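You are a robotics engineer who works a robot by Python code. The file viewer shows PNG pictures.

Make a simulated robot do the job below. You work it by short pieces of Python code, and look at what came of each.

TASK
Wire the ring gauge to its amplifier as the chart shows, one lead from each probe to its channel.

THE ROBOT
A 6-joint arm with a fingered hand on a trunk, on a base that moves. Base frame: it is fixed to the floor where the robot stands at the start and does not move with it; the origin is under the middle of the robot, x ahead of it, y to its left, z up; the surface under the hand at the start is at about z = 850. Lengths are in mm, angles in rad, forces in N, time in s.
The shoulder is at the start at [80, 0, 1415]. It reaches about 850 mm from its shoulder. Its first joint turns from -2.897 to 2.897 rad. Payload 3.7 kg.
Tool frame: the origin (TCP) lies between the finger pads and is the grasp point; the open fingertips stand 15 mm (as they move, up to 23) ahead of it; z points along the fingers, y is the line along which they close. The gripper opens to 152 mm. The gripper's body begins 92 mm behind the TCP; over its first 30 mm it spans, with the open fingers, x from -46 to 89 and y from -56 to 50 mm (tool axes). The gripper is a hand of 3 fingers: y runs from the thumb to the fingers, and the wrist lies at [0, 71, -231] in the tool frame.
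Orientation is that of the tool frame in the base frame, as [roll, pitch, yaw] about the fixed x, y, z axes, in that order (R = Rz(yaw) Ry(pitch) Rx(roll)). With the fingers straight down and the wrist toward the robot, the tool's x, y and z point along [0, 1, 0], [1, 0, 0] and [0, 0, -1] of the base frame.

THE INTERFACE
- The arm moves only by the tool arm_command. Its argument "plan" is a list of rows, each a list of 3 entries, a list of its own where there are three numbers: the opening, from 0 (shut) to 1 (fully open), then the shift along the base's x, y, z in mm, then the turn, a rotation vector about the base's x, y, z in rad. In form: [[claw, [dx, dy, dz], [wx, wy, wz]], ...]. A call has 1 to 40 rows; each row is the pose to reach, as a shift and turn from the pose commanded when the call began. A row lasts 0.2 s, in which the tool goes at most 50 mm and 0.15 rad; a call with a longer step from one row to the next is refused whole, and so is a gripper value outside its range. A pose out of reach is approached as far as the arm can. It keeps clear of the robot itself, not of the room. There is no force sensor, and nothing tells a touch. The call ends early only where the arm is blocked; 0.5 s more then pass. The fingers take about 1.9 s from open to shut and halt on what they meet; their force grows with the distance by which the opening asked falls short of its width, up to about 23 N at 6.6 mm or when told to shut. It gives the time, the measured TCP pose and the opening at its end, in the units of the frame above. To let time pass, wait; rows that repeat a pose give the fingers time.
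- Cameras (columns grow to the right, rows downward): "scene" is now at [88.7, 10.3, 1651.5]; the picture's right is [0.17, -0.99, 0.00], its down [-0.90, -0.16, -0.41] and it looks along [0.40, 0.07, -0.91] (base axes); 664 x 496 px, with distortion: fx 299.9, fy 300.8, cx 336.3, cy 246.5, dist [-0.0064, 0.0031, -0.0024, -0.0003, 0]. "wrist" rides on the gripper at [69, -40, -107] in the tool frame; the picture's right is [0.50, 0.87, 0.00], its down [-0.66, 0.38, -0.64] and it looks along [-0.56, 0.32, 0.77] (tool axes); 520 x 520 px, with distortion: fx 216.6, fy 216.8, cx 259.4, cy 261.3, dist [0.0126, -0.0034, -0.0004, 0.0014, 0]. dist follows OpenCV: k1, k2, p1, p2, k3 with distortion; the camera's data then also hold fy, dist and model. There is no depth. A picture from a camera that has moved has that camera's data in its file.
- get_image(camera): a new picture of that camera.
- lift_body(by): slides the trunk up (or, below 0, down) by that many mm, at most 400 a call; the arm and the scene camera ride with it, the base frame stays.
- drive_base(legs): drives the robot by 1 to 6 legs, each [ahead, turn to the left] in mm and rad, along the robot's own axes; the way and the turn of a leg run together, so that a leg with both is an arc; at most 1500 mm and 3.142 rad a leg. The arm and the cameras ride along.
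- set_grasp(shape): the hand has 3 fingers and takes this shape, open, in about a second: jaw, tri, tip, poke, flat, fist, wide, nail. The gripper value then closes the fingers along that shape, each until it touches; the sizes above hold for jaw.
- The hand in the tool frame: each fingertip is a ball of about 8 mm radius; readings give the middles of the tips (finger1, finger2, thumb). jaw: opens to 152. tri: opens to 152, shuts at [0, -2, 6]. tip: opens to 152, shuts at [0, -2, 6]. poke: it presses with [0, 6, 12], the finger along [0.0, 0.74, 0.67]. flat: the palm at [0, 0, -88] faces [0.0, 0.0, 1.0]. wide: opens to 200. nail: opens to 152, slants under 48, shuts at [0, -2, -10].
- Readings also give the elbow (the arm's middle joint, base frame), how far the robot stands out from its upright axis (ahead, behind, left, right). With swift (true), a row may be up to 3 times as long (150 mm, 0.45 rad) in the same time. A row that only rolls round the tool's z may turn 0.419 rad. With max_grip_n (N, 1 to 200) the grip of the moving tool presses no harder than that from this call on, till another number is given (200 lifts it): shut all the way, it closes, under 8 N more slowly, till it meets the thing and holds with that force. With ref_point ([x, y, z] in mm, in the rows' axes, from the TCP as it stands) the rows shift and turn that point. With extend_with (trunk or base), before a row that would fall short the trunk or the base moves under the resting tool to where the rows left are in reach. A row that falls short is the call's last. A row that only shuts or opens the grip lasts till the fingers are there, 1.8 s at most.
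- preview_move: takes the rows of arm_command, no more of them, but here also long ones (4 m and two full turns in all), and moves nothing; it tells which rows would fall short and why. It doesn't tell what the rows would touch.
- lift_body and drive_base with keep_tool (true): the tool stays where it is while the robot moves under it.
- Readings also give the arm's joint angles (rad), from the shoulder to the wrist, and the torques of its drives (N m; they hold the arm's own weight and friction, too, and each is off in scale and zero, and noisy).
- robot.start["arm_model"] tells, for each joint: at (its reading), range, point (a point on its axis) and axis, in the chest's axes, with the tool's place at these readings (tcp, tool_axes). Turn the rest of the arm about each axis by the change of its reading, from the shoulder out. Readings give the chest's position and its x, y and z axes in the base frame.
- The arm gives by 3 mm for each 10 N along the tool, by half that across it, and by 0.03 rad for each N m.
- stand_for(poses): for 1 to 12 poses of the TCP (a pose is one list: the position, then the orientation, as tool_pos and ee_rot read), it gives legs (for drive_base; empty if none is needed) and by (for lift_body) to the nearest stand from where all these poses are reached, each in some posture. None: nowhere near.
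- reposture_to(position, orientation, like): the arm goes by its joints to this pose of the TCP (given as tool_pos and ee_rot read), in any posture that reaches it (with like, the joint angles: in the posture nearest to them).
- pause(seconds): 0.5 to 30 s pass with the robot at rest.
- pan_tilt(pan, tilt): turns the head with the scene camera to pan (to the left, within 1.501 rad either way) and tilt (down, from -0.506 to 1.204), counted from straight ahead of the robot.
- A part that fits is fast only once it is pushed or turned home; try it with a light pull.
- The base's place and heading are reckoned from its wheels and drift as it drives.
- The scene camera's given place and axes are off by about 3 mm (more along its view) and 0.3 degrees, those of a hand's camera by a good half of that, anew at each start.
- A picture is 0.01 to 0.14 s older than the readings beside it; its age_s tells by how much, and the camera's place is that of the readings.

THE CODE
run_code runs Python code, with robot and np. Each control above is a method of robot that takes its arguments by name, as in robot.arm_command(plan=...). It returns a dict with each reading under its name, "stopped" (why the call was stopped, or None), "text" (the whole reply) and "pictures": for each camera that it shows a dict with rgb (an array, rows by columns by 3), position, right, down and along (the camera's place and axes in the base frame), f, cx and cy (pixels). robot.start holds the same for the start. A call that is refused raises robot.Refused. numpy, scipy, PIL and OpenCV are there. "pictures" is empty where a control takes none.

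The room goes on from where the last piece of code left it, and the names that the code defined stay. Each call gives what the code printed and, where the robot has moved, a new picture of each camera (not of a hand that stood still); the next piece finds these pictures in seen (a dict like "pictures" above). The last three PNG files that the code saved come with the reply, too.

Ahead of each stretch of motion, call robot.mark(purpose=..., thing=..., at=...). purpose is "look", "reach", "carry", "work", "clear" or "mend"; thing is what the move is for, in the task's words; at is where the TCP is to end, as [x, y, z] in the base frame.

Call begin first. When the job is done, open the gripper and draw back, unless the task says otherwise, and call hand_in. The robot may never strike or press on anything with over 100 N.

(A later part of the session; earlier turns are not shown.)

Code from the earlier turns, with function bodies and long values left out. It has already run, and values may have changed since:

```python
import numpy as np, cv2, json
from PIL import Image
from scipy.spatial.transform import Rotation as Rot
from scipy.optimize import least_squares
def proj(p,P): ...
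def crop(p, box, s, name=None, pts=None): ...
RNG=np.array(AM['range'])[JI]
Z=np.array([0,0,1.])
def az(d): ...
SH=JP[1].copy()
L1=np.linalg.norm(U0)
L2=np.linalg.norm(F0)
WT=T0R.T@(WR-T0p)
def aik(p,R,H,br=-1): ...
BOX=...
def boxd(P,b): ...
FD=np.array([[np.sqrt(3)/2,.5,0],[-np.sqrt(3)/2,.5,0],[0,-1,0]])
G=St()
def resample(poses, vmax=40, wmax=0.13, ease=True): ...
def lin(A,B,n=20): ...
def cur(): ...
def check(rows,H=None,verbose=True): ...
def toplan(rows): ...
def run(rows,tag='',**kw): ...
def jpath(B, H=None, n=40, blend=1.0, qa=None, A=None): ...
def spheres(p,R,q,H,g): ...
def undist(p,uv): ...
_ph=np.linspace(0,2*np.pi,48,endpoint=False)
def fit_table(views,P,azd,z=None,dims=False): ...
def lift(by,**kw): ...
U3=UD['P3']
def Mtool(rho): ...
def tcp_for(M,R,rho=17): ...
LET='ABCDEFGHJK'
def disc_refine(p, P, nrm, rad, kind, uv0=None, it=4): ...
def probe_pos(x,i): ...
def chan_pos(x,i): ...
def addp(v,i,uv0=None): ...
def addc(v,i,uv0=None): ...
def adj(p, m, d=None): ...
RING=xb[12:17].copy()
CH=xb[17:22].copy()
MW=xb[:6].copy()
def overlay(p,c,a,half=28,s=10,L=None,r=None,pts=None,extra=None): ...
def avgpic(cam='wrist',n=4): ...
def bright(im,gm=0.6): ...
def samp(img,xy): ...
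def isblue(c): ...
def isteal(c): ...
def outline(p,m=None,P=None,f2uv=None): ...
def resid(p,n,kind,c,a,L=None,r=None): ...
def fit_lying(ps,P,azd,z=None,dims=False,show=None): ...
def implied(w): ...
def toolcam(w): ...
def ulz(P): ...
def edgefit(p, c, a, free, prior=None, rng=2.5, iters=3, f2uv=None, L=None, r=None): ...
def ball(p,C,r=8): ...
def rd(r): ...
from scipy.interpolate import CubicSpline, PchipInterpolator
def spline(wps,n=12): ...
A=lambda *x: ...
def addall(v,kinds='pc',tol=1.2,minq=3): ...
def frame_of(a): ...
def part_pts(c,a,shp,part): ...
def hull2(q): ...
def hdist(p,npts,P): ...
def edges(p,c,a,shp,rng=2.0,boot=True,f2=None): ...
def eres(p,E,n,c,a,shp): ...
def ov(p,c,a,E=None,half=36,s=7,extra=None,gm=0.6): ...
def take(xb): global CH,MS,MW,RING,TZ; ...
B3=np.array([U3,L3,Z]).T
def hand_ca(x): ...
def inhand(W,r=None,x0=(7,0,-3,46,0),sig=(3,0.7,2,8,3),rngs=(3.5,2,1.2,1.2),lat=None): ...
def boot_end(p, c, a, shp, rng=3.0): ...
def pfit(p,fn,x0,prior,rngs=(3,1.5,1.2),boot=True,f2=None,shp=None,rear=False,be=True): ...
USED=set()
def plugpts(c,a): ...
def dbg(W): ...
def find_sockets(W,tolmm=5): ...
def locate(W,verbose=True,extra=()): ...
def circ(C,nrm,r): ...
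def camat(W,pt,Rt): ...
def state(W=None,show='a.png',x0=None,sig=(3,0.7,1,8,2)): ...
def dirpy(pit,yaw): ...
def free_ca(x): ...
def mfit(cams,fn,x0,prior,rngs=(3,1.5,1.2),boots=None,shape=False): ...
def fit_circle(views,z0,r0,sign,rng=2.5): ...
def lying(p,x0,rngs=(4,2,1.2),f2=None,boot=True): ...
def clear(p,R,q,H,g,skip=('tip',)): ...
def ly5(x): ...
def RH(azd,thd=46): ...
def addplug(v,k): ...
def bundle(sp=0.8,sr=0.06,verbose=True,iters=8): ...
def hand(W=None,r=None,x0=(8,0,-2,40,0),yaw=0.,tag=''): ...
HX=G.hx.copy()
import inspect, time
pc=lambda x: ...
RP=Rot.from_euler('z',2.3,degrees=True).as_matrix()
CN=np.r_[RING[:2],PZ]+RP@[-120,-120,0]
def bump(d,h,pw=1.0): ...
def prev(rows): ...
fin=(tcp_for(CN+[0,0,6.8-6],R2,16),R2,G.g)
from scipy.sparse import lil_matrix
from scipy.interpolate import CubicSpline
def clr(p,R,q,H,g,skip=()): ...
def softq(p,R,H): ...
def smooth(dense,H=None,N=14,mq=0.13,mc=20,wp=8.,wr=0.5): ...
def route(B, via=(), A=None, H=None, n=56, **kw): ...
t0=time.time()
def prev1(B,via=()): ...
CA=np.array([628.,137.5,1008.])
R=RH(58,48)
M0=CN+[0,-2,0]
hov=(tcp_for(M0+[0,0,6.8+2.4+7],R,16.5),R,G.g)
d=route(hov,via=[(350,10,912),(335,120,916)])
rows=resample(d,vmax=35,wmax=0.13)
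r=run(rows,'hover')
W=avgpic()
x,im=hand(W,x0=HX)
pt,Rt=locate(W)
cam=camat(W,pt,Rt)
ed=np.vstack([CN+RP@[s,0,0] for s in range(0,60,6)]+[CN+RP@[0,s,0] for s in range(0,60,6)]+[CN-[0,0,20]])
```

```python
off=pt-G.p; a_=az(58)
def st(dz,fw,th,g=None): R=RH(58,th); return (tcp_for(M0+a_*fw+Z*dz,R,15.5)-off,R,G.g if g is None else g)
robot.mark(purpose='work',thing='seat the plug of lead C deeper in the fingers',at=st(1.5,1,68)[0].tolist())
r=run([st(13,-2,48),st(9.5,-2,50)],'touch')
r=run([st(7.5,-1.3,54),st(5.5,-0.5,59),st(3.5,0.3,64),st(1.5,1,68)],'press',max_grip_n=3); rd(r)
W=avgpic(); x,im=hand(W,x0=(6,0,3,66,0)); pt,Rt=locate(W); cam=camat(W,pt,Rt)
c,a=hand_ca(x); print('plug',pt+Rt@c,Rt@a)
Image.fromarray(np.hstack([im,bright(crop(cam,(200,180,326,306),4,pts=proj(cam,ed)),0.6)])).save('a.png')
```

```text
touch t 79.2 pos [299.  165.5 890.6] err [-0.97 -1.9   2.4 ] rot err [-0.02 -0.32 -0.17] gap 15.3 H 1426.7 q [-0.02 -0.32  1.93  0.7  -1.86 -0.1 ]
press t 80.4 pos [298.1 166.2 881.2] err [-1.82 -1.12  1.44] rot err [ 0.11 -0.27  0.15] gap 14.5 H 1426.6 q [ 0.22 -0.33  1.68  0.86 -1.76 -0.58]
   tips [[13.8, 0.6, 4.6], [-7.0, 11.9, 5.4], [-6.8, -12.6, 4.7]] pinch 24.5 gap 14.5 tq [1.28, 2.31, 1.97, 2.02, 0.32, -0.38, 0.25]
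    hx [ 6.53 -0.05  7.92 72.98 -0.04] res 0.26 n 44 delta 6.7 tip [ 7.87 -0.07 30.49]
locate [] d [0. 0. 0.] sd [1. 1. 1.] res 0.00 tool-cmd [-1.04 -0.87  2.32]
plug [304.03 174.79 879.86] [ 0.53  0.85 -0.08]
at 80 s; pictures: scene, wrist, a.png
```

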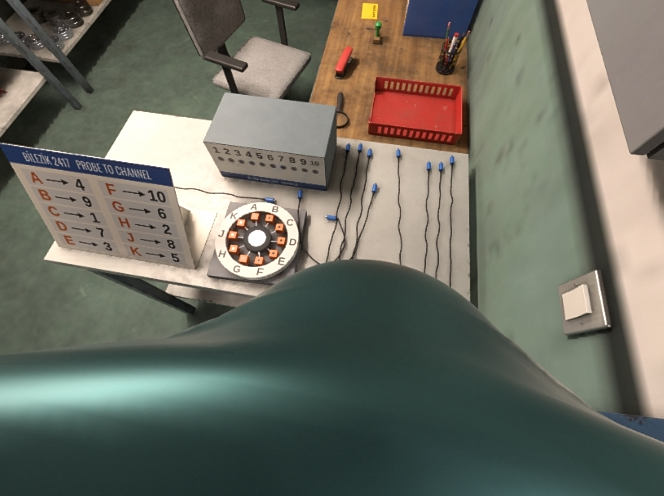

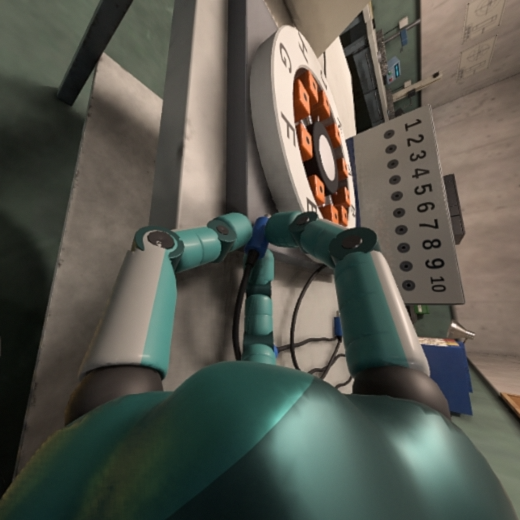

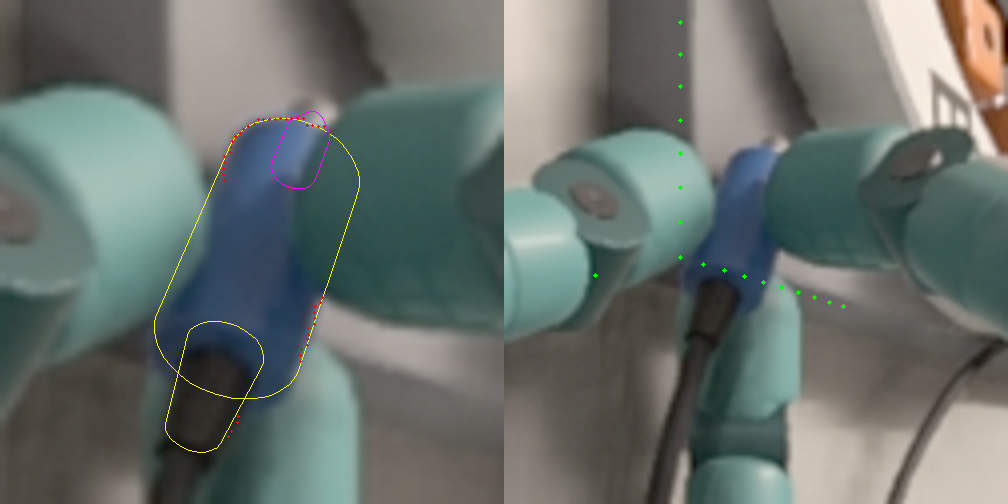

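```python
robot.mark(purpose='carry',thing='lead for probe C',at=st(14,1,68)[0].tolist())
r=run([st(2,1,68,0.0),st(2.5,1,68,0.0),st(6,1,68,0.),st(14,1,68,0.)],'squeeze',max_grip_n=14); rd(r)
W=avgpic(); x,im=hand(W,x0=(6,0,6,70,0))
Image.fromarray(np.hstack([im,bright(crop(W,(200,180,326,306),4),0.6)])).save('a.png')
```

```text
squeeze t 81.9 pos [297.2 167.2 891.5] err [-2.72 -0.12 -0.76] rot err [-0.21  0.15  0.04] gap 13.9 H 1426.6 q [ 0.21 -0.35  1.74  0.86 -1.79 -0.54]
   tips [[13.4, 0.4, 4.1], [-6.7, 10.8, 6.1], [-6.0, -11.1, 4.9]] pinch 22.0 gap 13.9 tq [0.67, 3.24, 1.78, 3.32, 1.4, -0.08, -0.01]
    hx [ 6.79  0.06  7.8  76.42 -0.12] res 0.33 n 38 delta 6.2 tip [ 6.32  0.   31.67]
at 82 s; pictures: scene, wrist, a.png
```

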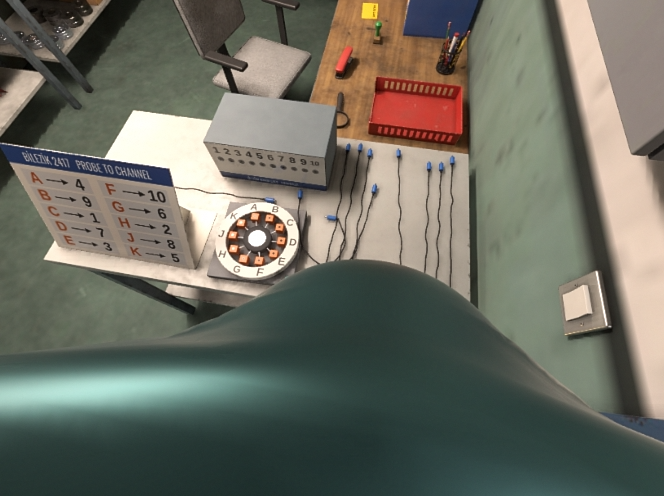

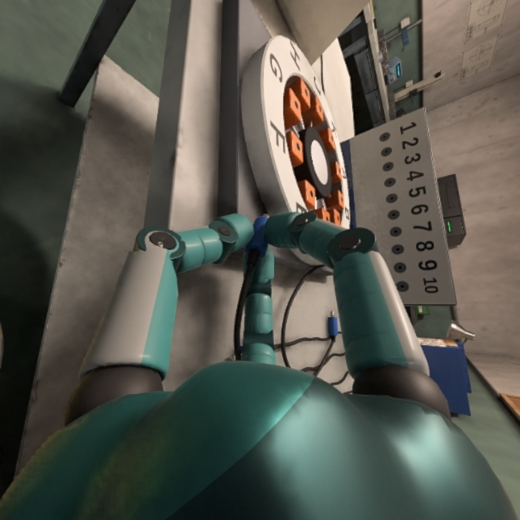

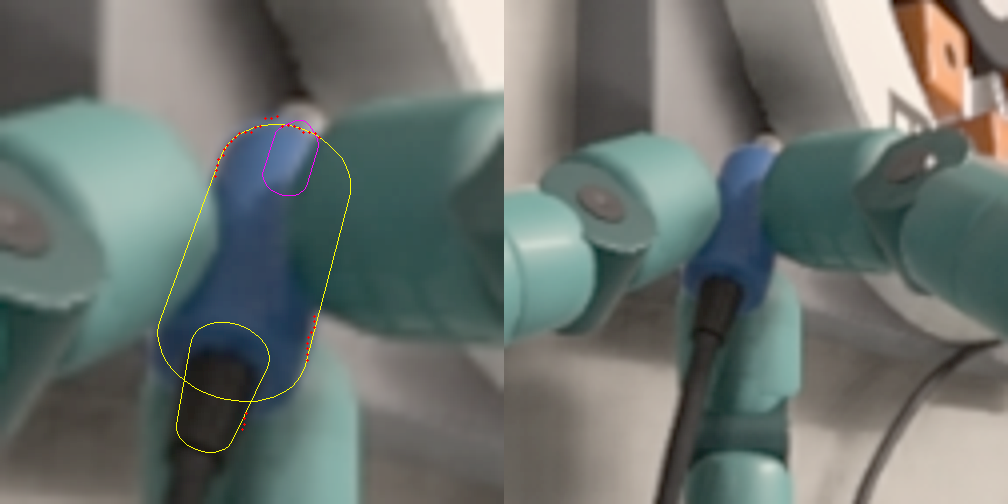

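```python
W=avgpic(n=12); Wa=W
box=(235,205,283,275); im=bright(crop(W,box,14),0.55)
f=W['rgb'].astype(float); bl=(f[...,2]-f[...,1])/(f.sum(2)/3+10)
im2=cv2.resize(np.clip((bl[box[1]:box[3],box[0]:box[2]]+0.2)*300,0,255).astype(np.uint8),None,fx=14,fy=14,interpolation=cv2.INTER_CUBIC)
Image.fromarray(np.hstack([im,np.dstack([im2]*3)])).save('a.png')
```

```text
at 82 s; pictures: a.png
```

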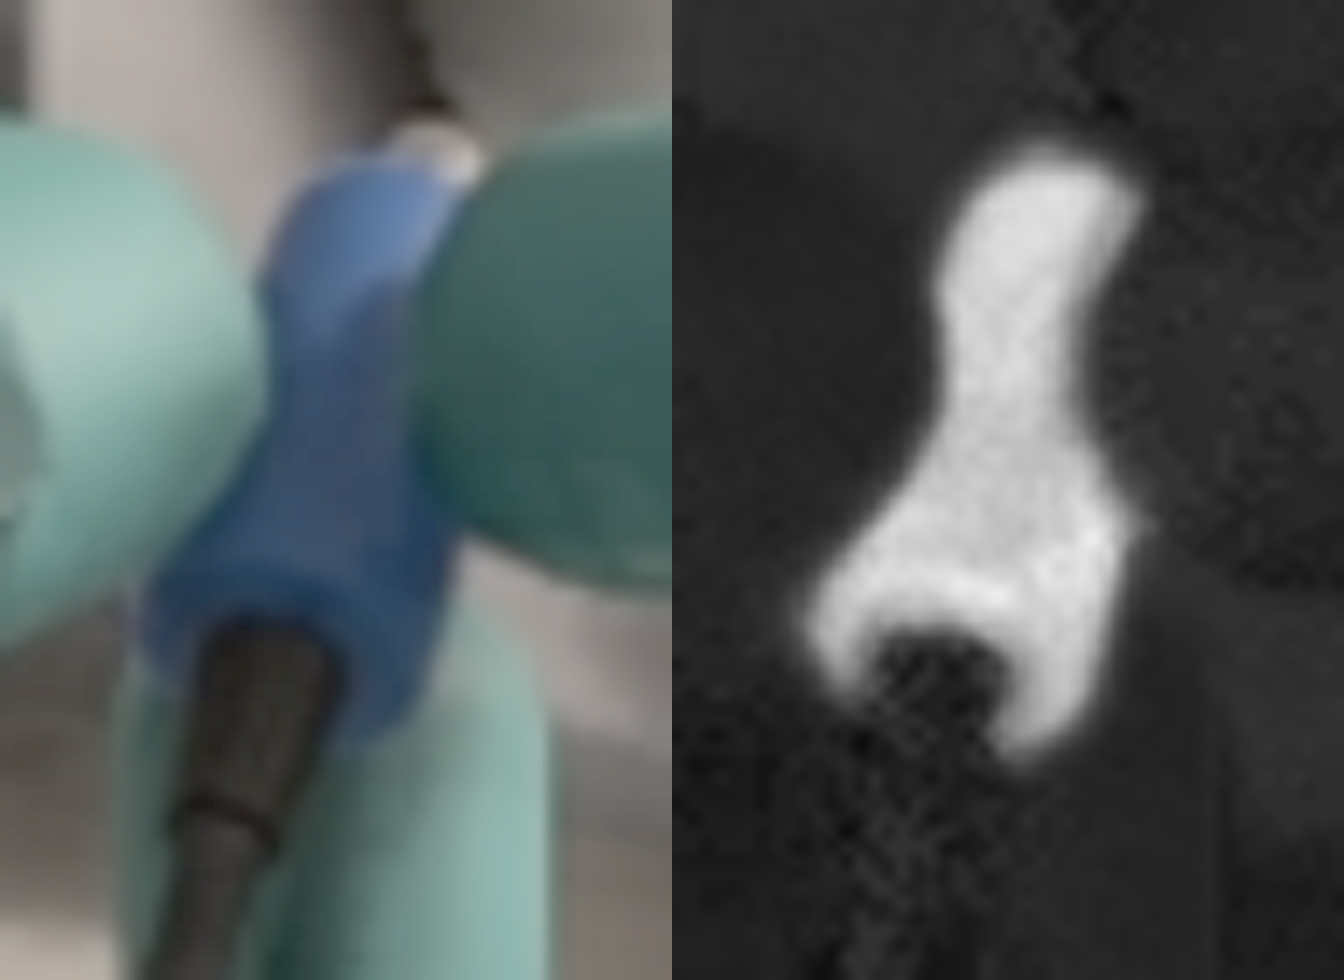

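```python
def finger_mask(p,t,which=(0,2),r=8.6):
    Hs=[]
    for i in which:
        rho=t[i]@FD[i]; pts=[]
        for c,rr in ((t[i]+FD[i]*0.5,r),(FD[i]*(rho+17)+[0,0,-8],r+1)):
            v=c-p['position']; v/=np.linalg.norm(v); e1,e2=frame_of(v); pts.append(c+rr*(np.outer(np.cos(_ph),e1)+np.outer(np.sin(_ph),e2)))
        Hs.append(hull2(proj(p,np.vstack(pts))))
    return Hs
ins=lambda P,H,m: ((P@H[1].T)-(H[0]*H[1]).sum(1)).max(1)<m
def edges3(p,c,a,shp,rng,FM):
    img=p['rgb'].astype(float); out=[]; H=[hull2(proj(p,part_pts(c,a,shp,k))) for k in (0,1)]
    ax=proj(p,c+a)-proj(p,c); ax/=np.linalg.norm(ax); tipuv=proj(p,plugpts(c,a))
    for k in (0,1):
        h=np.vstack([H[k][0],H[k][0][:1]]); s=np.r_[0,np.cumsum(np.linalg.norm(np.diff(h,axis=0),axis=1))]; t=np.arange(0,s[-1],0.8)
        P=np.c_[np.interp(t,s,h[:,0]),np.interp(t,s,h[:,1])]; T=np.roll(P,-1,0)-np.roll(P,1,0); T/=np.linalg.norm(T,axis=1)[:,None]; N=np.c_[T[:,1],-T[:,0]]
        if ((P-P.mean(0))*N).sum()<0: N=-N
        ok=np.ones(len(P),bool)
        for F in FM: ok&=~ins(P,F,0.7)
        if k==0: ok&=~ins(P,H[1],1.5)
        else: ok&=(N@ax>-0.35)
        P,N=P[ok],N[ok]; ss=np.arange(-rng-2.25,rng+2.26,0.25)
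        if not len(P): continue
        cols=samp(img,P[:,None,:]+ss[None,:,None]*N[:,None,:])
        for P0,N0,col in zip(P,N,cols):
            best=None
            for j in range(9,len(ss)-9):
                ci=col[j-8:j-5].mean(0); co=col[j+6:j+9].mean(0); d=co-ci; n=np.linalg.norm(d)
                if n<12: continue
                if k==0 and (isblue(ci)<0.3 or isblue(co)>isblue(ci)-0.25): continue
                if k==1 and (ci.sum()>0.75*co.sum() or isteal(ci)>0.15 or isblue(ci)>0.25): continue
                u=(col[j-1:j+2]-ci)@d/n**2
                if u[0]<0.5<=u[1] or u[1]<0.5<=u[2] or (u[0]<.5<u[2]):
                    q=ss[j]+(0.5-u[1])/max((u[2]-u[0])/2,1e-3)*0.25; sc=n/(1+(q/rng)**2)*(u[2]-u[0])
                    if best is None or sc>best[0]: best=(sc,q)
            if best is not None: out.append((*(P0+N0*best[1]),k))
    return np.array(out).reshape(-1,3)
def ca3(x):
    # x: where the axis meets z=6 (U3 axes), body centre's way beyond it, tilt, yaw
    t,y=np.radians(x[3]),np.radians(x[4]); a=np.array([np.cos(t)*np.cos(y),np.sin(y),np.sin(t)*np.cos(y)])
    return B3@(np.array([x[0],x[1],6.])+a*x[2]),B3@a
SH3=np.array([26,6.8,3.8,2.9,10.])
def hand3(W=None,x0=(0,0,4,74,0),r=None,shp=None,free=False,rngs=(3,2,1.2,1.0),pr=True,sy=4.):
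    W=avgpic(n=6) if W is None else W; r=G.r if r is None else r; t=np.array(r['fingertips']); p=toolcam(W); FM=finger_mask(p,t); x=np.array(x0,float); shp=(SH3 if shp is None else shp).copy()
    for rng in rngs:
        E=edges3(p,*ca3(x),shp,rng,FM); n=undist(p,E[:,:2])
        def f(z):
            c,a=ca3(z[:5]); sp=shp.copy()
            if free: sp[1:4]=z[5:8]
            d=np.linalg.norm(np.cross(t-c,a),axis=1)
            return np.r_[eres(p,E,n,c,a,sp)/0.2*0.5,(d-d.mean())/0.25,z[4]/sy,(z[3]-x0[3])/15]
        s=least_squares(f,np.r_[x,shp[1:4]] if free else x,loss='soft_l1',f_scale=1.5); x=s.x[:5]
        if free: shp[1:4]=s.x[5:8]
    c,a=ca3(x); e=eres(p,E,n,c,a,shp); G.x3=x; G.c,G.a=c,a; G.W=W
    if pr: print('  x3',x,'res %.2f n %d/%d'%(1.48*np.median(np.abs(e)),(E[:,2]==0).sum(),(E[:,2]==1).sum()),'tipdist',np.linalg.norm(np.cross(t-c,a),axis=1),'pin tip',ulz(plugpts(c,a)),shp if free else '')
    box=(231,203,287,275); sc=8; im=bright(crop(p,box,sc),0.55).copy(); T=lambda q:np.round((np.atleast_2d(q)-box[:2]+.5)*sc-.5).astype(np.int32)
    for k in range(3): cv2.polylines(im,[cv2.convexHull(T(proj(p,part_pts(c,a,shp,k))))],True,(255,255,0) if k<2 else (255,0,255),1)
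    for F in FM: cv2.polylines(im,[T(F[0])],True,(0,255,255),1)
    for q in T(E[:,:2]): cv2.circle(im,tuple(int(z) for z in q),1,(255,0,0),-1)
    return x,im
x,im1=hand3(Wa); x,im2=hand3(Wa,free=True); x,im3=hand3(Wa,sy=0.3)
Image.fromarray(np.hstack([im1,im2,im3])).save('a.png')
```

```text
x3 [ 0.27  0.    3.21 70.41 -5.77] res 0.29 n 55/55 tipdist [13.   12.41 12.63] pin tip [ 8.51 -2.48 29.16] 
  x3 [ 0.49 -0.23  2.88 71.09 -5.29] res 0.14 n 55/54 tipdist [12.83 12.76 12.51] pin tip [ 8.35 -2.48 28.96] [26.    6.72  3.57  2.71 10.  ]
  x3 [ 0.32 -0.05  3.09 70.98 -5.1 ] res 0.30 n 54/56 tipdist [12.97 12.53 12.6 ] pin tip [ 8.31 -2.23 29.16]
at 82 s; pictures: a.png
```

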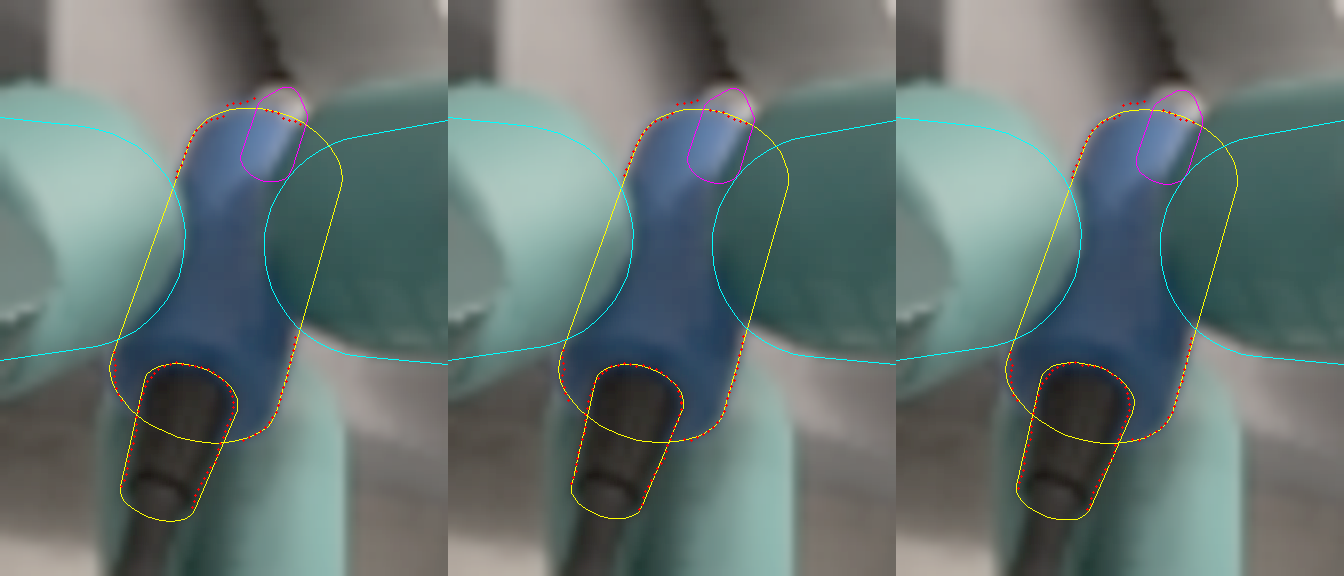

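```python
SH3=np.array([26,6.72,3.57,2.71,10.]); x,im=hand3(Wa,x0=G.x3)
def Rsock(Sa,n,a=None):
    a=G.a if a is None else a; nt=U3-a*(U3@a); nt/=np.linalg.norm(nt); n=np.array(n,float); n=n-Sa*(n@Sa); n/=np.linalg.norm(n)
    return np.array([Sa,n,np.cross(Sa,n)]).T@np.array([a,nt,np.cross(a,nt)])
def sock(s,R=None,d=(0,0,0),g=None):
    # TCP pose with the pin's tip s mm before the mouth (below 0: inside)
    R=G.Rs if R is None else R; return (G.S-G.Sa*s-R@plugpts(G.c,G.a)+np.array(d,float),R,G.g if g is None else g)
G.S=probe_pos(RING,2); G.Sa=-Z.astype(float); G.Rs=Rsock(G.Sa,az(-145)); B=sock(7); print(G.S,B[0])
d=route(B,via=[(330,175,935),(420,215,955)]); rows=resample(d,vmax=35,wmax=0.13); check(rows)
print(np.array([np.r_[p+R@plugpts(G.c,G.a),R@G.a,aik(p,R,G.H)[0]] for p,R,g in rows[::3]]))
r=robot.preview_move(plan=toplan(rows)); print(r['text'][:200])
```

```text
x3 [ 0.5  -0.24  2.86 71.11 -5.28] res 0.15 n 55/54 tipdist [12.83 12.77 12.51] pin tip [ 8.35 -2.48 28.95] 
[456.89 239.56 896.58] [455.89 238.44 933.78]
rows 24 margin 0.16 max dq 0.08 q end [-0.67  0.12  1.78 -0.56 -1.28 -1.94] {'table': (29, 'knuck', 0), 'plate': (20, 'knuck', 0), 'ring': (33, 'knuck', 23)}
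[[314.56 194.63 893.29   0.42   0.91  -0.06   0.19  -0.34   1.76   0.84  -1.79  -0.55]
 [322.1  199.19 914.82   0.22   0.96  -0.15   0.09  -0.29   1.91   0.66  -1.83  -0.69]
 [333.36 204.04 926.03   0.03   0.96  -0.28  -0.03  -0.22   1.99   0.48  -1.85  -0.87]
 [352.15 210.68 930.05  -0.13   0.89  -0.45  -0.15  -0.12   2.02   0.28  -1.84  -1.08]
 [377.54 219.21 931.64  -0.24   0.75  -0.62  -0.27  -0.02   2.     0.09  -1.79  -1.3 ]
 [403.93 227.   930.44  -0.27   0.55  -0.79  -0.39   0.06   1.96  -0.11  -1.7   -1.53]
 [426.84 232.39 924.52  -0.21   0.32  -0.92  -0.5    0.11   1.91  -0.29  -1.56  -1.74]
 [448.92 237.5  909.89  -0.07   0.08  -0.99  -0.62   0.12   1.82  -0.49  -1.36  -1.9 ]]
every row is in reach
fingertips at the last pose, as now bent (base frame): [[445.0, 232.0, 925.0], [454.0, 251.0, 931.0], [467.0, 233.0, 930.0]]
at 82 s; pictures: scene, wrist
```

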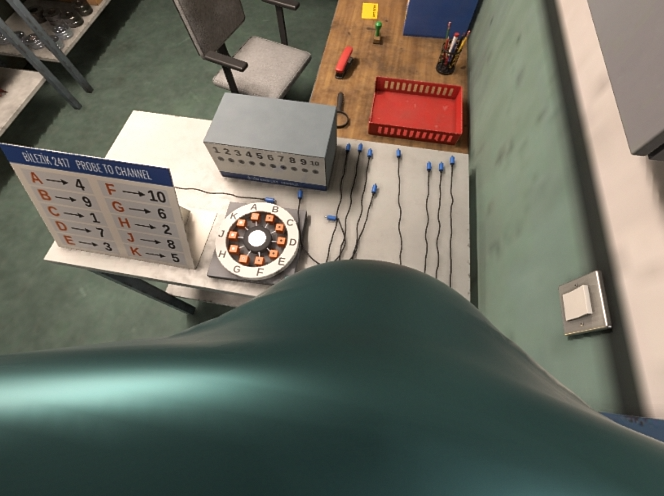

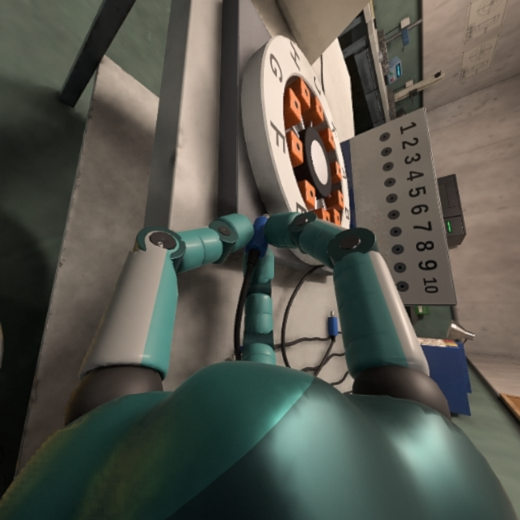

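```python
def meas(show='a.png',n=6,loc=True,pr=True):
    W=avgpic(n=n); x,im=hand3(W,x0=G.x3,pr=pr); pt,Rt=locate(W,verbose=pr); G.pt,G.Rt=pt,Rt; cam=camat(W,pt,Rt); G.cam=cam
    e=pt+Rt@plugpts(G.c,G.a)-G.S; ax=Rt@G.a; G.e=e
    print('  tip-socket',e,'axis off %.1f deg'%np.degrees(np.arccos(ax@G.Sa)),ax)
    uv=proj(cam,G.S); box=(int(uv[0])-30,int(uv[1])-30,int(uv[0])+30,int(uv[1])+42)
    im2=bright(crop(cam,box,8),0.6).copy(); T=lambda q:np.round((np.atleast_2d(q)-box[:2]+.5)*8-.5).astype(np.int32)
    for q in T(proj(cam,circ(G.S,G.Sa,3)[::3])): cv2.circle(im2,tuple(int(z) for z in q),1,(0,255,0),-1)
    G.im=np.hstack([im,im2])
    if show: Image.fromarray(G.im).save(show)
    return e
robot.mark(purpose='carry',thing='lead plug to probe C',at=sock(-8.5)[0].tolist())
r=run(rows,'over C'); rd(r); e=meas()
```

```text
over C t 87.5 pos [454.9 237.5 933.5] err [-0.99 -0.94 -0.28] rot err [0.05 0.14 0.02] gap 13.6 H 1426.6 q [-0.67  0.12  1.79 -0.56 -1.28 -1.95]
   tips [[13.4, 0.4, 4.1], [-6.7, 10.8, 6.1], [-6.0, -11.1, 4.9]] pinch 22.0 gap 13.6 tq [0.51, 7.93, 1.86, 4.99, -0.27, 0.77, 0.21]
  x3 [ 0.51  0.1   2.94 72.92 -3.11] res 0.19 n 19/47 tipdist [12.86 12.63 12.78] pin tip [ 7.68 -1.22 29.33] 
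locate ['p2', 'p3', 'p4', 'p8', 'c6'] d [ 0.87 -0.33 -0.16] sd [0.22 0.18 0.26] res 0.60 tool-cmd [-1.8 -1.2  0.7]
  tip-socket [-2.05  0.31  7.68] axis off 2.9 deg [-0.    0.05 -1.  ]
at 88 s; pictures: scene, wrist, a.png
```

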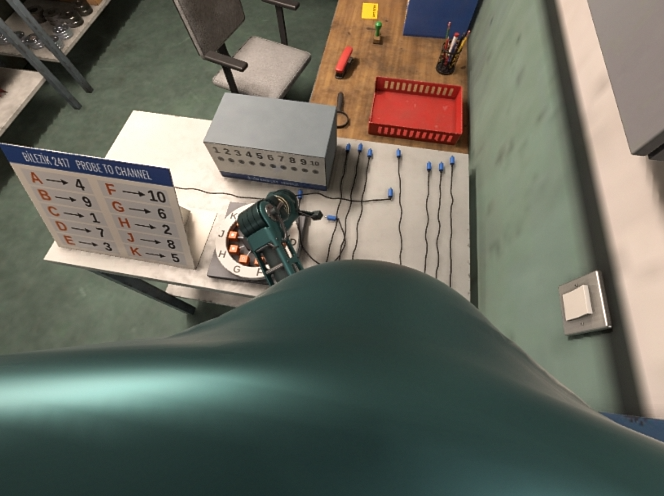

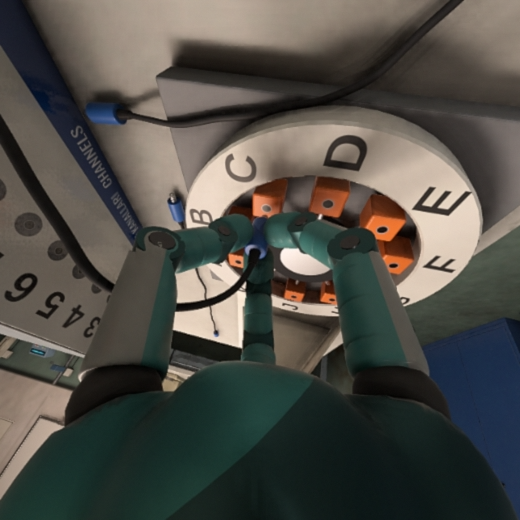

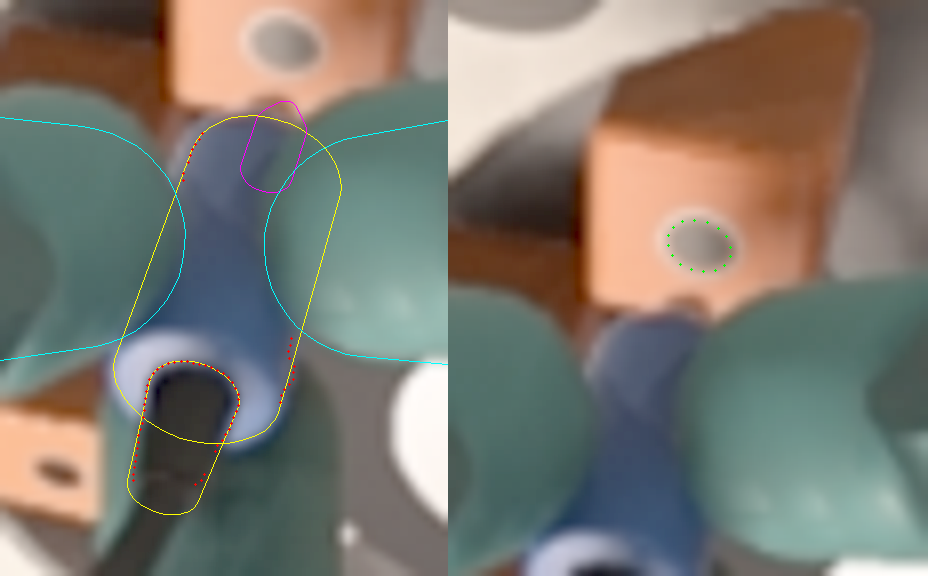

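```python
def edges3(p,c,a,shp,rng,FM):
    img=p['rgb'].astype(float); out=[]; H=[hull2(proj(p,part_pts(c,a,shp,k))) for k in (0,1)]
    ax=proj(p,c+a)-proj(p,c); ax/=np.linalg.norm(ax)
    bl=lambda q:(q[2]-q[1])/(q.mean()+8); b2=lambda q:(q[2]-q[0])/(q.mean()+8)
    for k in (0,1):
        h=np.vstack([H[k][0],H[k][0][:1]]); s=np.r_[0,np.cumsum(np.linalg.norm(np.diff(h,axis=0),axis=1))]; t=np.arange(0,s[-1],0.8)
        P=np.c_[np.interp(t,s,h[:,0]),np.interp(t,s,h[:,1])]; T=np.roll(P,-1,0)-np.roll(P,1,0); T/=np.linalg.norm(T,axis=1)[:,None]; N=np.c_[T[:,1],-T[:,0]]
        if ((P-P.mean(0))*N).sum()<0: N=-N
        ok=np.ones(len(P),bool)
        for F in FM: ok&=~ins(P,F,0.7)
        if k==0: ok&=~ins(P,H[1],1.5)
        else: ok&=(N@ax>-0.35)
        P,N=P[ok],N[ok]; ss=np.arange(-rng-2.25,rng+2.26,0.25)
        if not len(P): continue
        cols=samp(img,P[:,None,:]+ss[None,:,None]*N[:,None,:])
        for P0,N0,col in zip(P,N,cols):
            best=None; front=(P0-proj(p,c))@ax>0
            for j in range(9,len(ss)-9):
                ci=col[j-7:j-4].mean(0); co=col[j+5:j+8].mean(0); d=co-ci; n=np.linalg.norm(d)
                if n<8: continue
                if k==0:
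                    if bl(ci)<0.1 or bl(co)>bl(ci)-0.08 or (front and b2(co)>0.12): continue
                elif ci.sum()>0.8*co.sum() or isteal(ci)>0.15 or bl(ci)>0.2: continue
                u=(col[j-1:j+2]-ci)@d/n**2
                if u[0]<.5<u[2]:
                    q=ss[j]+(0.5-u[1])/max((u[2]-u[0])/2,1e-3)*0.25; sc=n/(1+(q/rng)**2)*(u[2]-u[0])
                    if best is None or sc>best[0]: best=(sc,q)
            if best is not None: out.append((*(P0+N0*best[1]),k))
    return np.array(out).reshape(-1,3)
Wb=avgpic(n=12); x,im1=hand3(Wa,x0=G.x3); x,im2=hand3(Wb,x0=G.x3); x,im3=hand3(Wb,x0=G.x3,free=True)
Image.fromarray(np.hstack([im1,im2,bright(crop(Wb,(231,203,287,275),8),0.45)])).save('a.png')
```

```text
  x3 [ 0.47 -0.22  2.88 71.08 -5.26] res 0.14 n 56/54 tipdist [12.85 12.74 12.52] pin tip [ 8.34 -2.45 28.96] 
  x3 [ 0.32 -0.62  2.58 74.68 -5.35] res 0.23 n 49/31 tipdist [13.14 13.1  12.15] pin tip [ 6.65 -2.86 29.12] 
  x3 [ 0.13 -0.38  2.89 74.26 -4.64] res 0.29 n 48/35 tipdist [13.29 12.82 12.25] pin tip [ 6.73 -2.35 29.39] [26.    6.96  3.69  2.15 10.  ]
at 88 s; pictures: a.png
```

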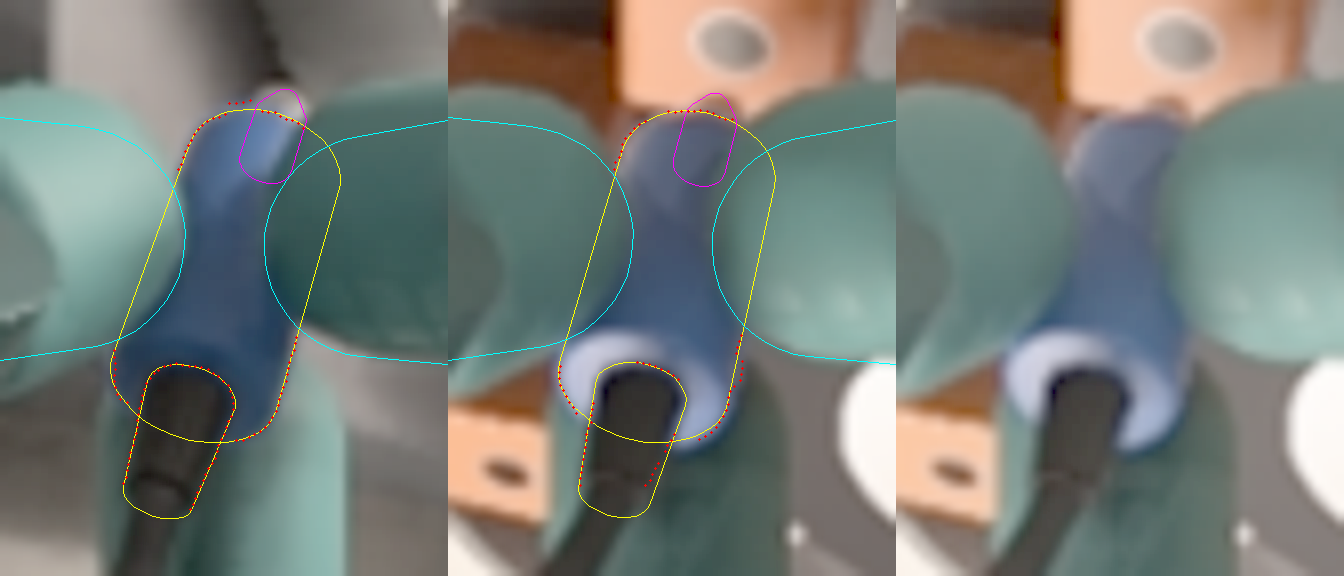

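```python
G.x3=np.array([0.3,-0.3,2.8,74.3,-4.5]); G.c,G.a=ca3(G.x3)
G.off=G.pt-G.p; dR=G.Rt@G.R.T; print(G.off,np.degrees(Rot.from_matrix(dR).as_rotvec()))
G.Rs=Rsock(G.Sa,az(-145))
def sk(s,d=(0,0,0),g=None):
    p,R,g_=sock(s,d=d,g=g); return (p-G.off,R,g_)
r=run([sk(4),sk(1.2),sk(1.2)],'mouth'); e=meas(); im0=G.im
```

```text
[-1.8 -1.2  0.7] [0.06 0.17 0.1 ]
mouth t 88.6 pos [456.4 238.6 928. ] err [-1.31 -1.24  0.76] rot err [0.18 0.17 0.36] gap 13.6 H 1426.6 q [-0.67  0.16  1.73 -0.56 -1.31 -1.97]
  x3 [ 0.52 -0.25  2.63 73.49 -4.23] res 0.29 n 55/33 tipdist [12.89 12.91 12.52] pin tip [ 7.35 -2.03 29.07] 
locate ['p0', 'p3', 'p8', 'c3', 'c4', 'c5'] d [-0.09  1.03 -0.34] sd [0.24 0.16 0.25] res 0.25 tool-cmd [-1.82 -1.61 -0.18]
  tip-socket [-0.69 -0.52  0.43] axis off 1.1 deg [-0.02 -0.   -1.  ]
at 89 s; pictures: scene, wrist, a.png
```

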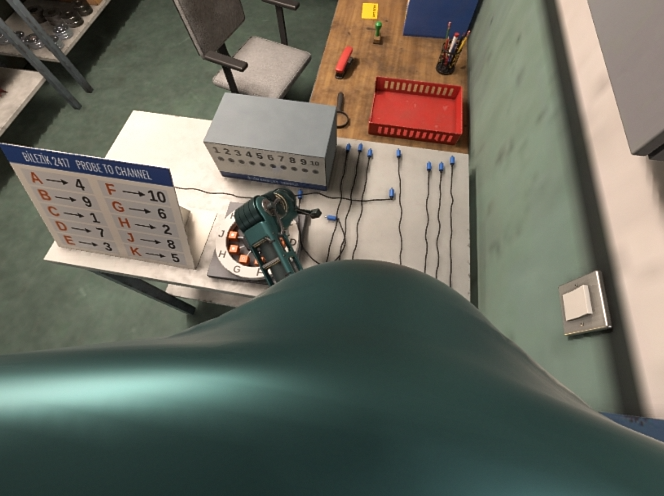

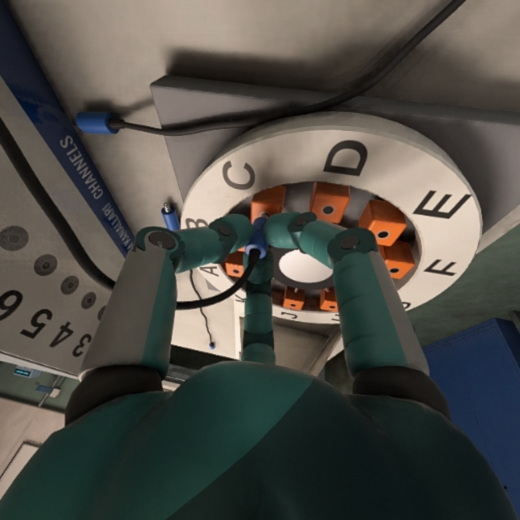

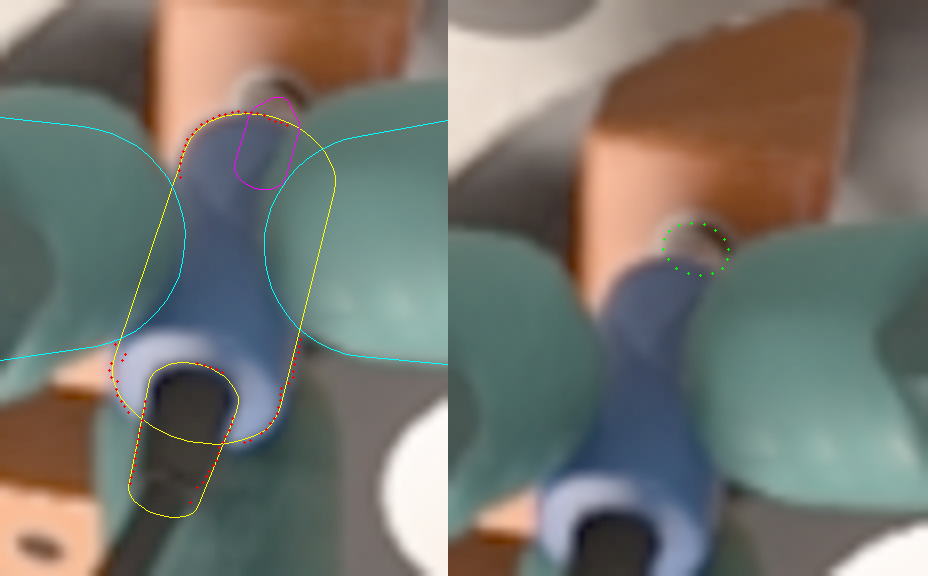

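```python
def tq(n=6):
    return np.mean([robot.get_image(camera='wrist').get('joint torques',G.r['joint torques']) for i in range(n)],0)
print(list(robot.get_image(camera='wrist').keys()))
robot.mark(purpose='work',thing='push the plug into probe C',at=(G.p-[0,0,9]).tolist())
p0=G.p+[0.35,0.35,0]; R0=G.R.copy(); print(G.r['joint torques'])
r=run([(p0-[0,0,1],R0,0.),(p0-[0,0,2.3],R0,0.),(p0-[0,0,3.5],R0,0.)],'in'); rd(r); e=meas()
```

```text
['stopped', 'text', 'taken', 'pictures']
[1.38, 8.12, 1.7, 4.91, -0.25, 0.97, 0.21]
in t 90.1 pos [456.5 238.2 924.9] err [-1.56 -1.99  1.16] rot err [ 0.16 -0.01  0.32] gap 12.9 H 1426.6 q [-0.67  0.16  1.72 -0.57 -1.31 -1.96]
   tips [[13.2, -0.5, 5.7], [-6.7, 10.8, 6.1], [-6.0, -11.1, 4.9]] pinch 22.0 gap 12.9 tq [0.13, 7.85, 2.35, 4.0, 0.01, 0.55, 0.29]
  x3 [ 0.31 -0.11  2.91 73.12 -4.37] res 0.32 n 56/36 tipdist [12.46 12.66 12.55] pin tip [ 7.37 -1.97 29.29] 
locate ['p0', 'p3', 'c3', 'c4', 'c5'] d [ 0.02  0.48 -0.83] sd [0.27 0.18 0.27] res 0.25 tool-cmd [-2.18 -1.58  0.99]
  tip-socket [-0.7  0.  -2.1] axis off 1.3 deg [-0.02 -0.01 -1.  ]
at 90 s; pictures: scene, wrist, a.png
```

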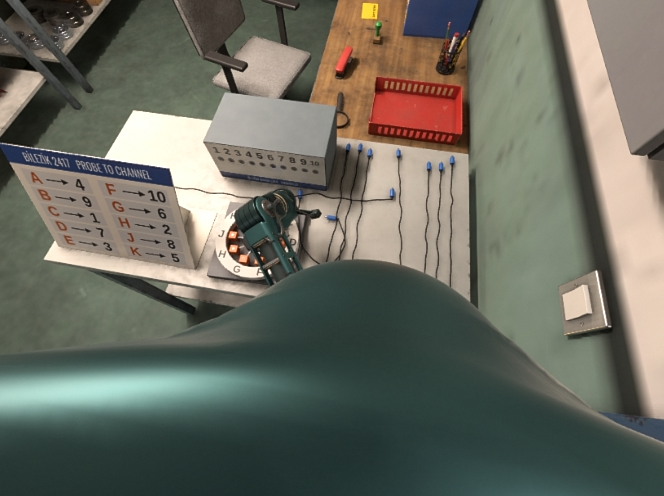

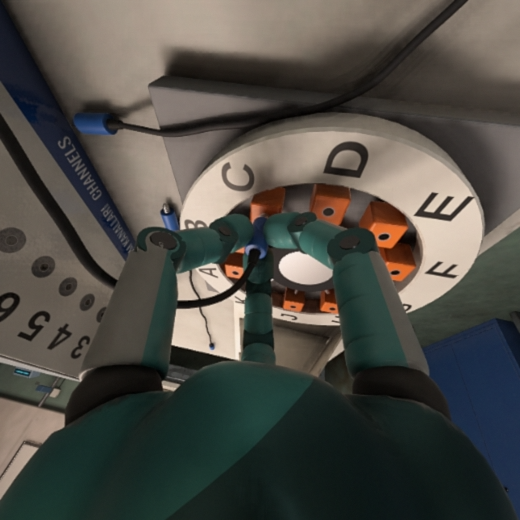

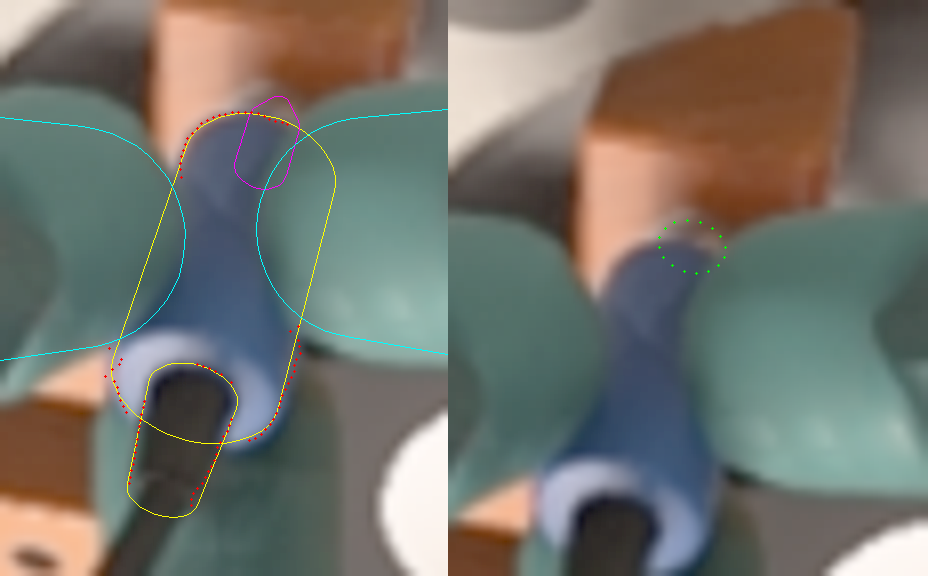

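```python
p0=G.p+[0.3,0.1,0]
r=run([(p0-[0,0,1.2],R0,0.),(p0-[0,0,2.4],R0,0.),(p0-[0,0,3.5],R0,0.)],'in'); rd(r); e=meas()
```

```text
in t 91.1 pos [455.4 238.1 923.2] err [-2.96 -2.19  2.96] rot err [ 0.27 -0.05  0.2 ] gap 12.3 H 1426.9 q [-0.67  0.16  1.71 -0.57 -1.3  -1.96]
   tips [[13.2, -0.5, 5.7], [-6.7, 10.8, 6.1], [-6.0, -11.1, 4.9]] pinch 22.0 gap 12.3 tq [-0.59, 6.66, 1.87, 2.83, 0.09, 0.57, 0.22]
  x3 [ 0.45 -0.2   2.65 72.34 -5.73] res 0.25 n 54/35 tipdist [12.27 12.73 12.56] pin tip [ 7.74 -2.61 28.89] 
locate ['c3', 'c4', 'c5'] d [-1.07 -0.84 -0.96] sd [0.66 0.59 0.37] res 0.31 tool-cmd [-1.91 -1.2   2.05]
  tip-socket [-0.01 -0.37 -4.31] axis off 2.2 deg [-0.02 -0.03 -1.  ]
at 91 s; pictures: scene, wrist, a.png
```

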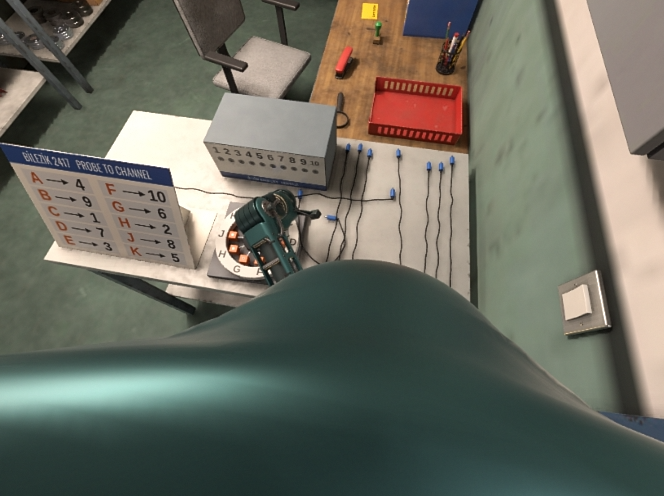

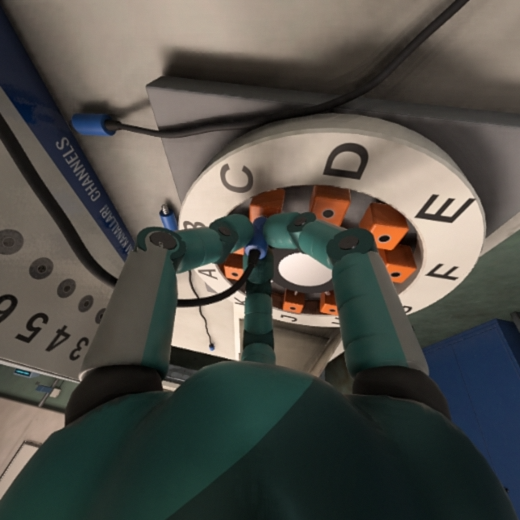

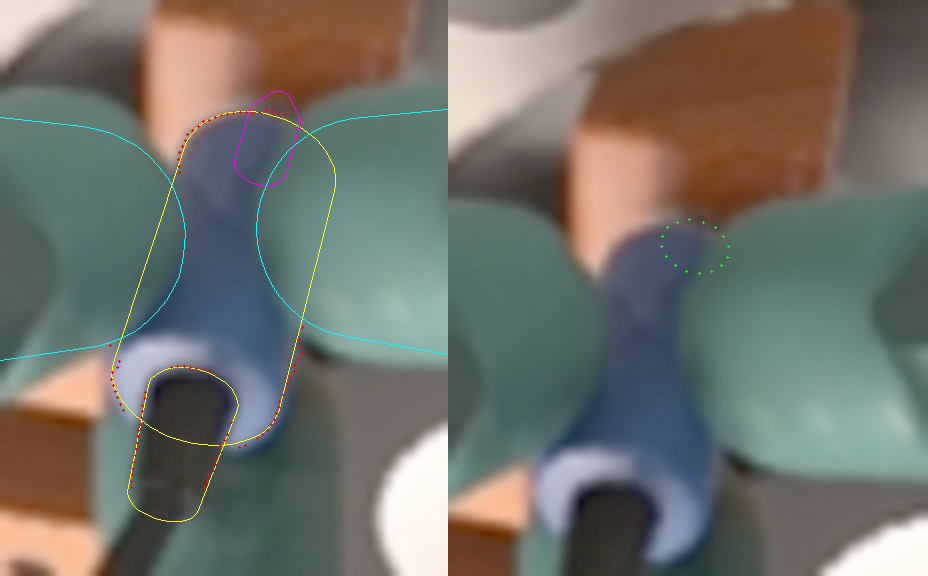

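```python
p0=G.p.copy()
r=run([(p0-[0,0,1.5],R0,0.),(p0-[0,0,3.0],R0,0.),(p0-[0,0,4.5],R0,0.)],'in'); rd(r); e=meas()
```

```text
in t 92.0 pos [455.3 238.9 919.7] err [-3.06 -1.39  3.96] rot err [ 0.3  -0.13  0.24] gap 13.1 H 1425.2 q [-0.67  0.15  1.71 -0.57 -1.29 -1.95]
   tips [[13.2, -0.5, 5.7], [-6.5, 10.9, 4.9], [-6.0, -11.1, 4.9]] pinch 22.0 gap 13.1 tq [0.19, 5.68, 2.23, 1.44, 0.37, 0.15, 0.05]
  x3 [ 0.59 -0.25  2.15 72.58 -4.71] res 0.34 n 56/39 tipdist [12.16 12.64 12.55] pin tip [ 7.65 -2.2  28.49] 
locate ['c2', 'c3', 'c4', 'c5'] d [-0.69 -1.3  -1.14] sd [0.6  0.52 0.36] res 0.29 tool-cmd [-2.79 -2.48  4.91]
  tip-socket [-1.06 -1.26 -5.5 ] axis off 1.4 deg [-0.02 -0.01 -1.  ]
at 92 s; pictures: scene, wrist, a.png
```

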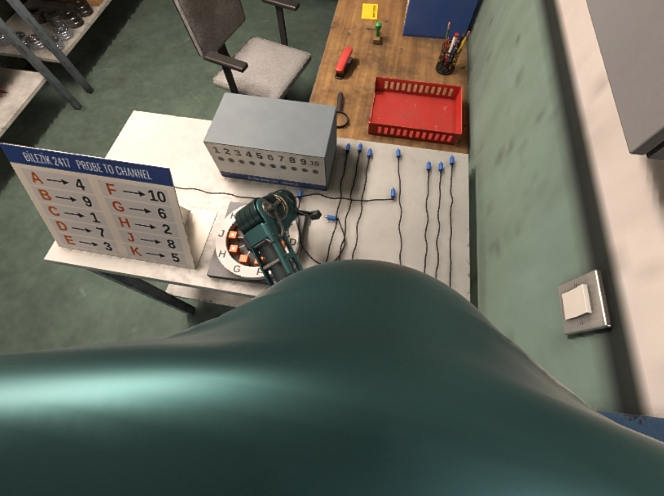

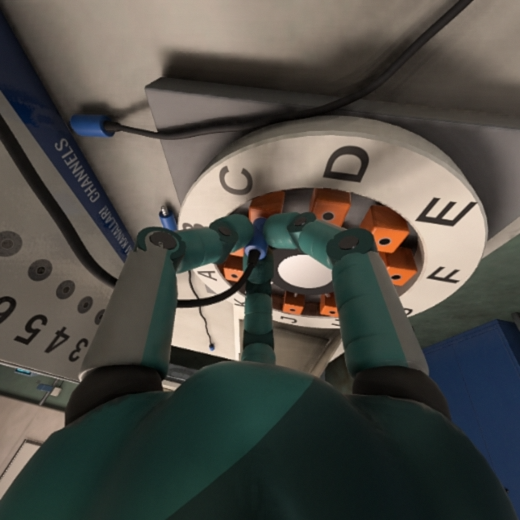

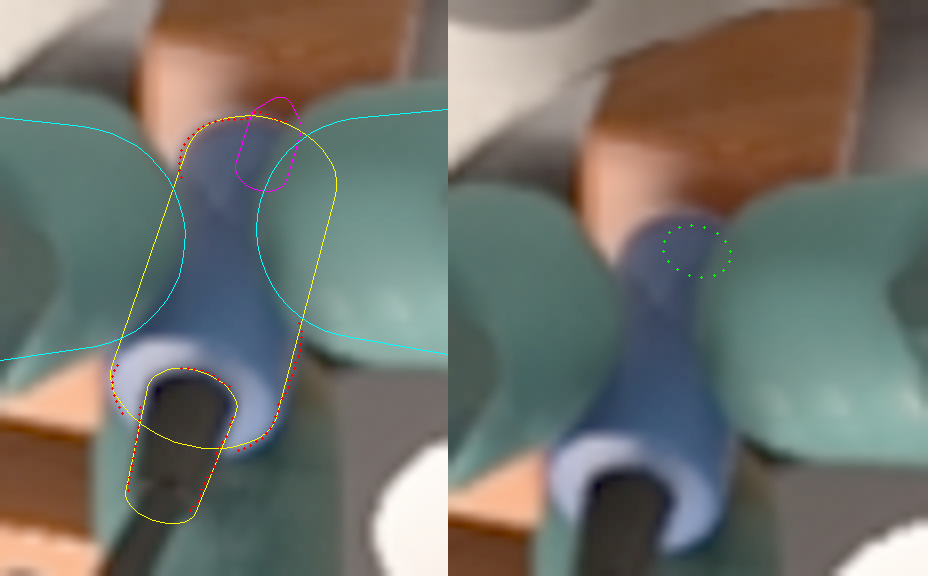

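```python
W=G.W; p=adj(W,MW)
for i in range(10):
    P=probe_pos(RING,i); uv,q=disc_refine(p,P,Z,6.5,'probe',it=6); print(LET[i],proj(p,P),uv,q)
Image.fromarray(bright(crop(W,(170,100,500,340),4,pts=proj(G.cam,[probe_pos(RING,i) for i in range(10)])),0.7)).save('a.png')
```

```text
A [234.75 274.63] [236.8  276.85] 1.4019321810003773
B [232.15 246.14] [239.12 244.39] 0.24915602435458814
C [264.18 219.62] [259.14 225.95] 0.4564845632894336
D [328.95 214.23] [318.65 227.36] 0.16869522381167742
E [385.5  239.66] [375.79 242.92] 0.6255999472965709
F [396.65 275.74] [376.08 280.39] 0.3482970650635755
G [371.6 301. ] [378.07 299.81] 0.13090595746377723
H [332.74 311.11] [347.18 312.26] 0.16452347340408577
J [292.94 308.74] [292.18 310.06] 3.2186498334352343
K [258.35 296.21] [257.18 302.11] 0.20249373512421873
at 92 s; pictures: a.png
```

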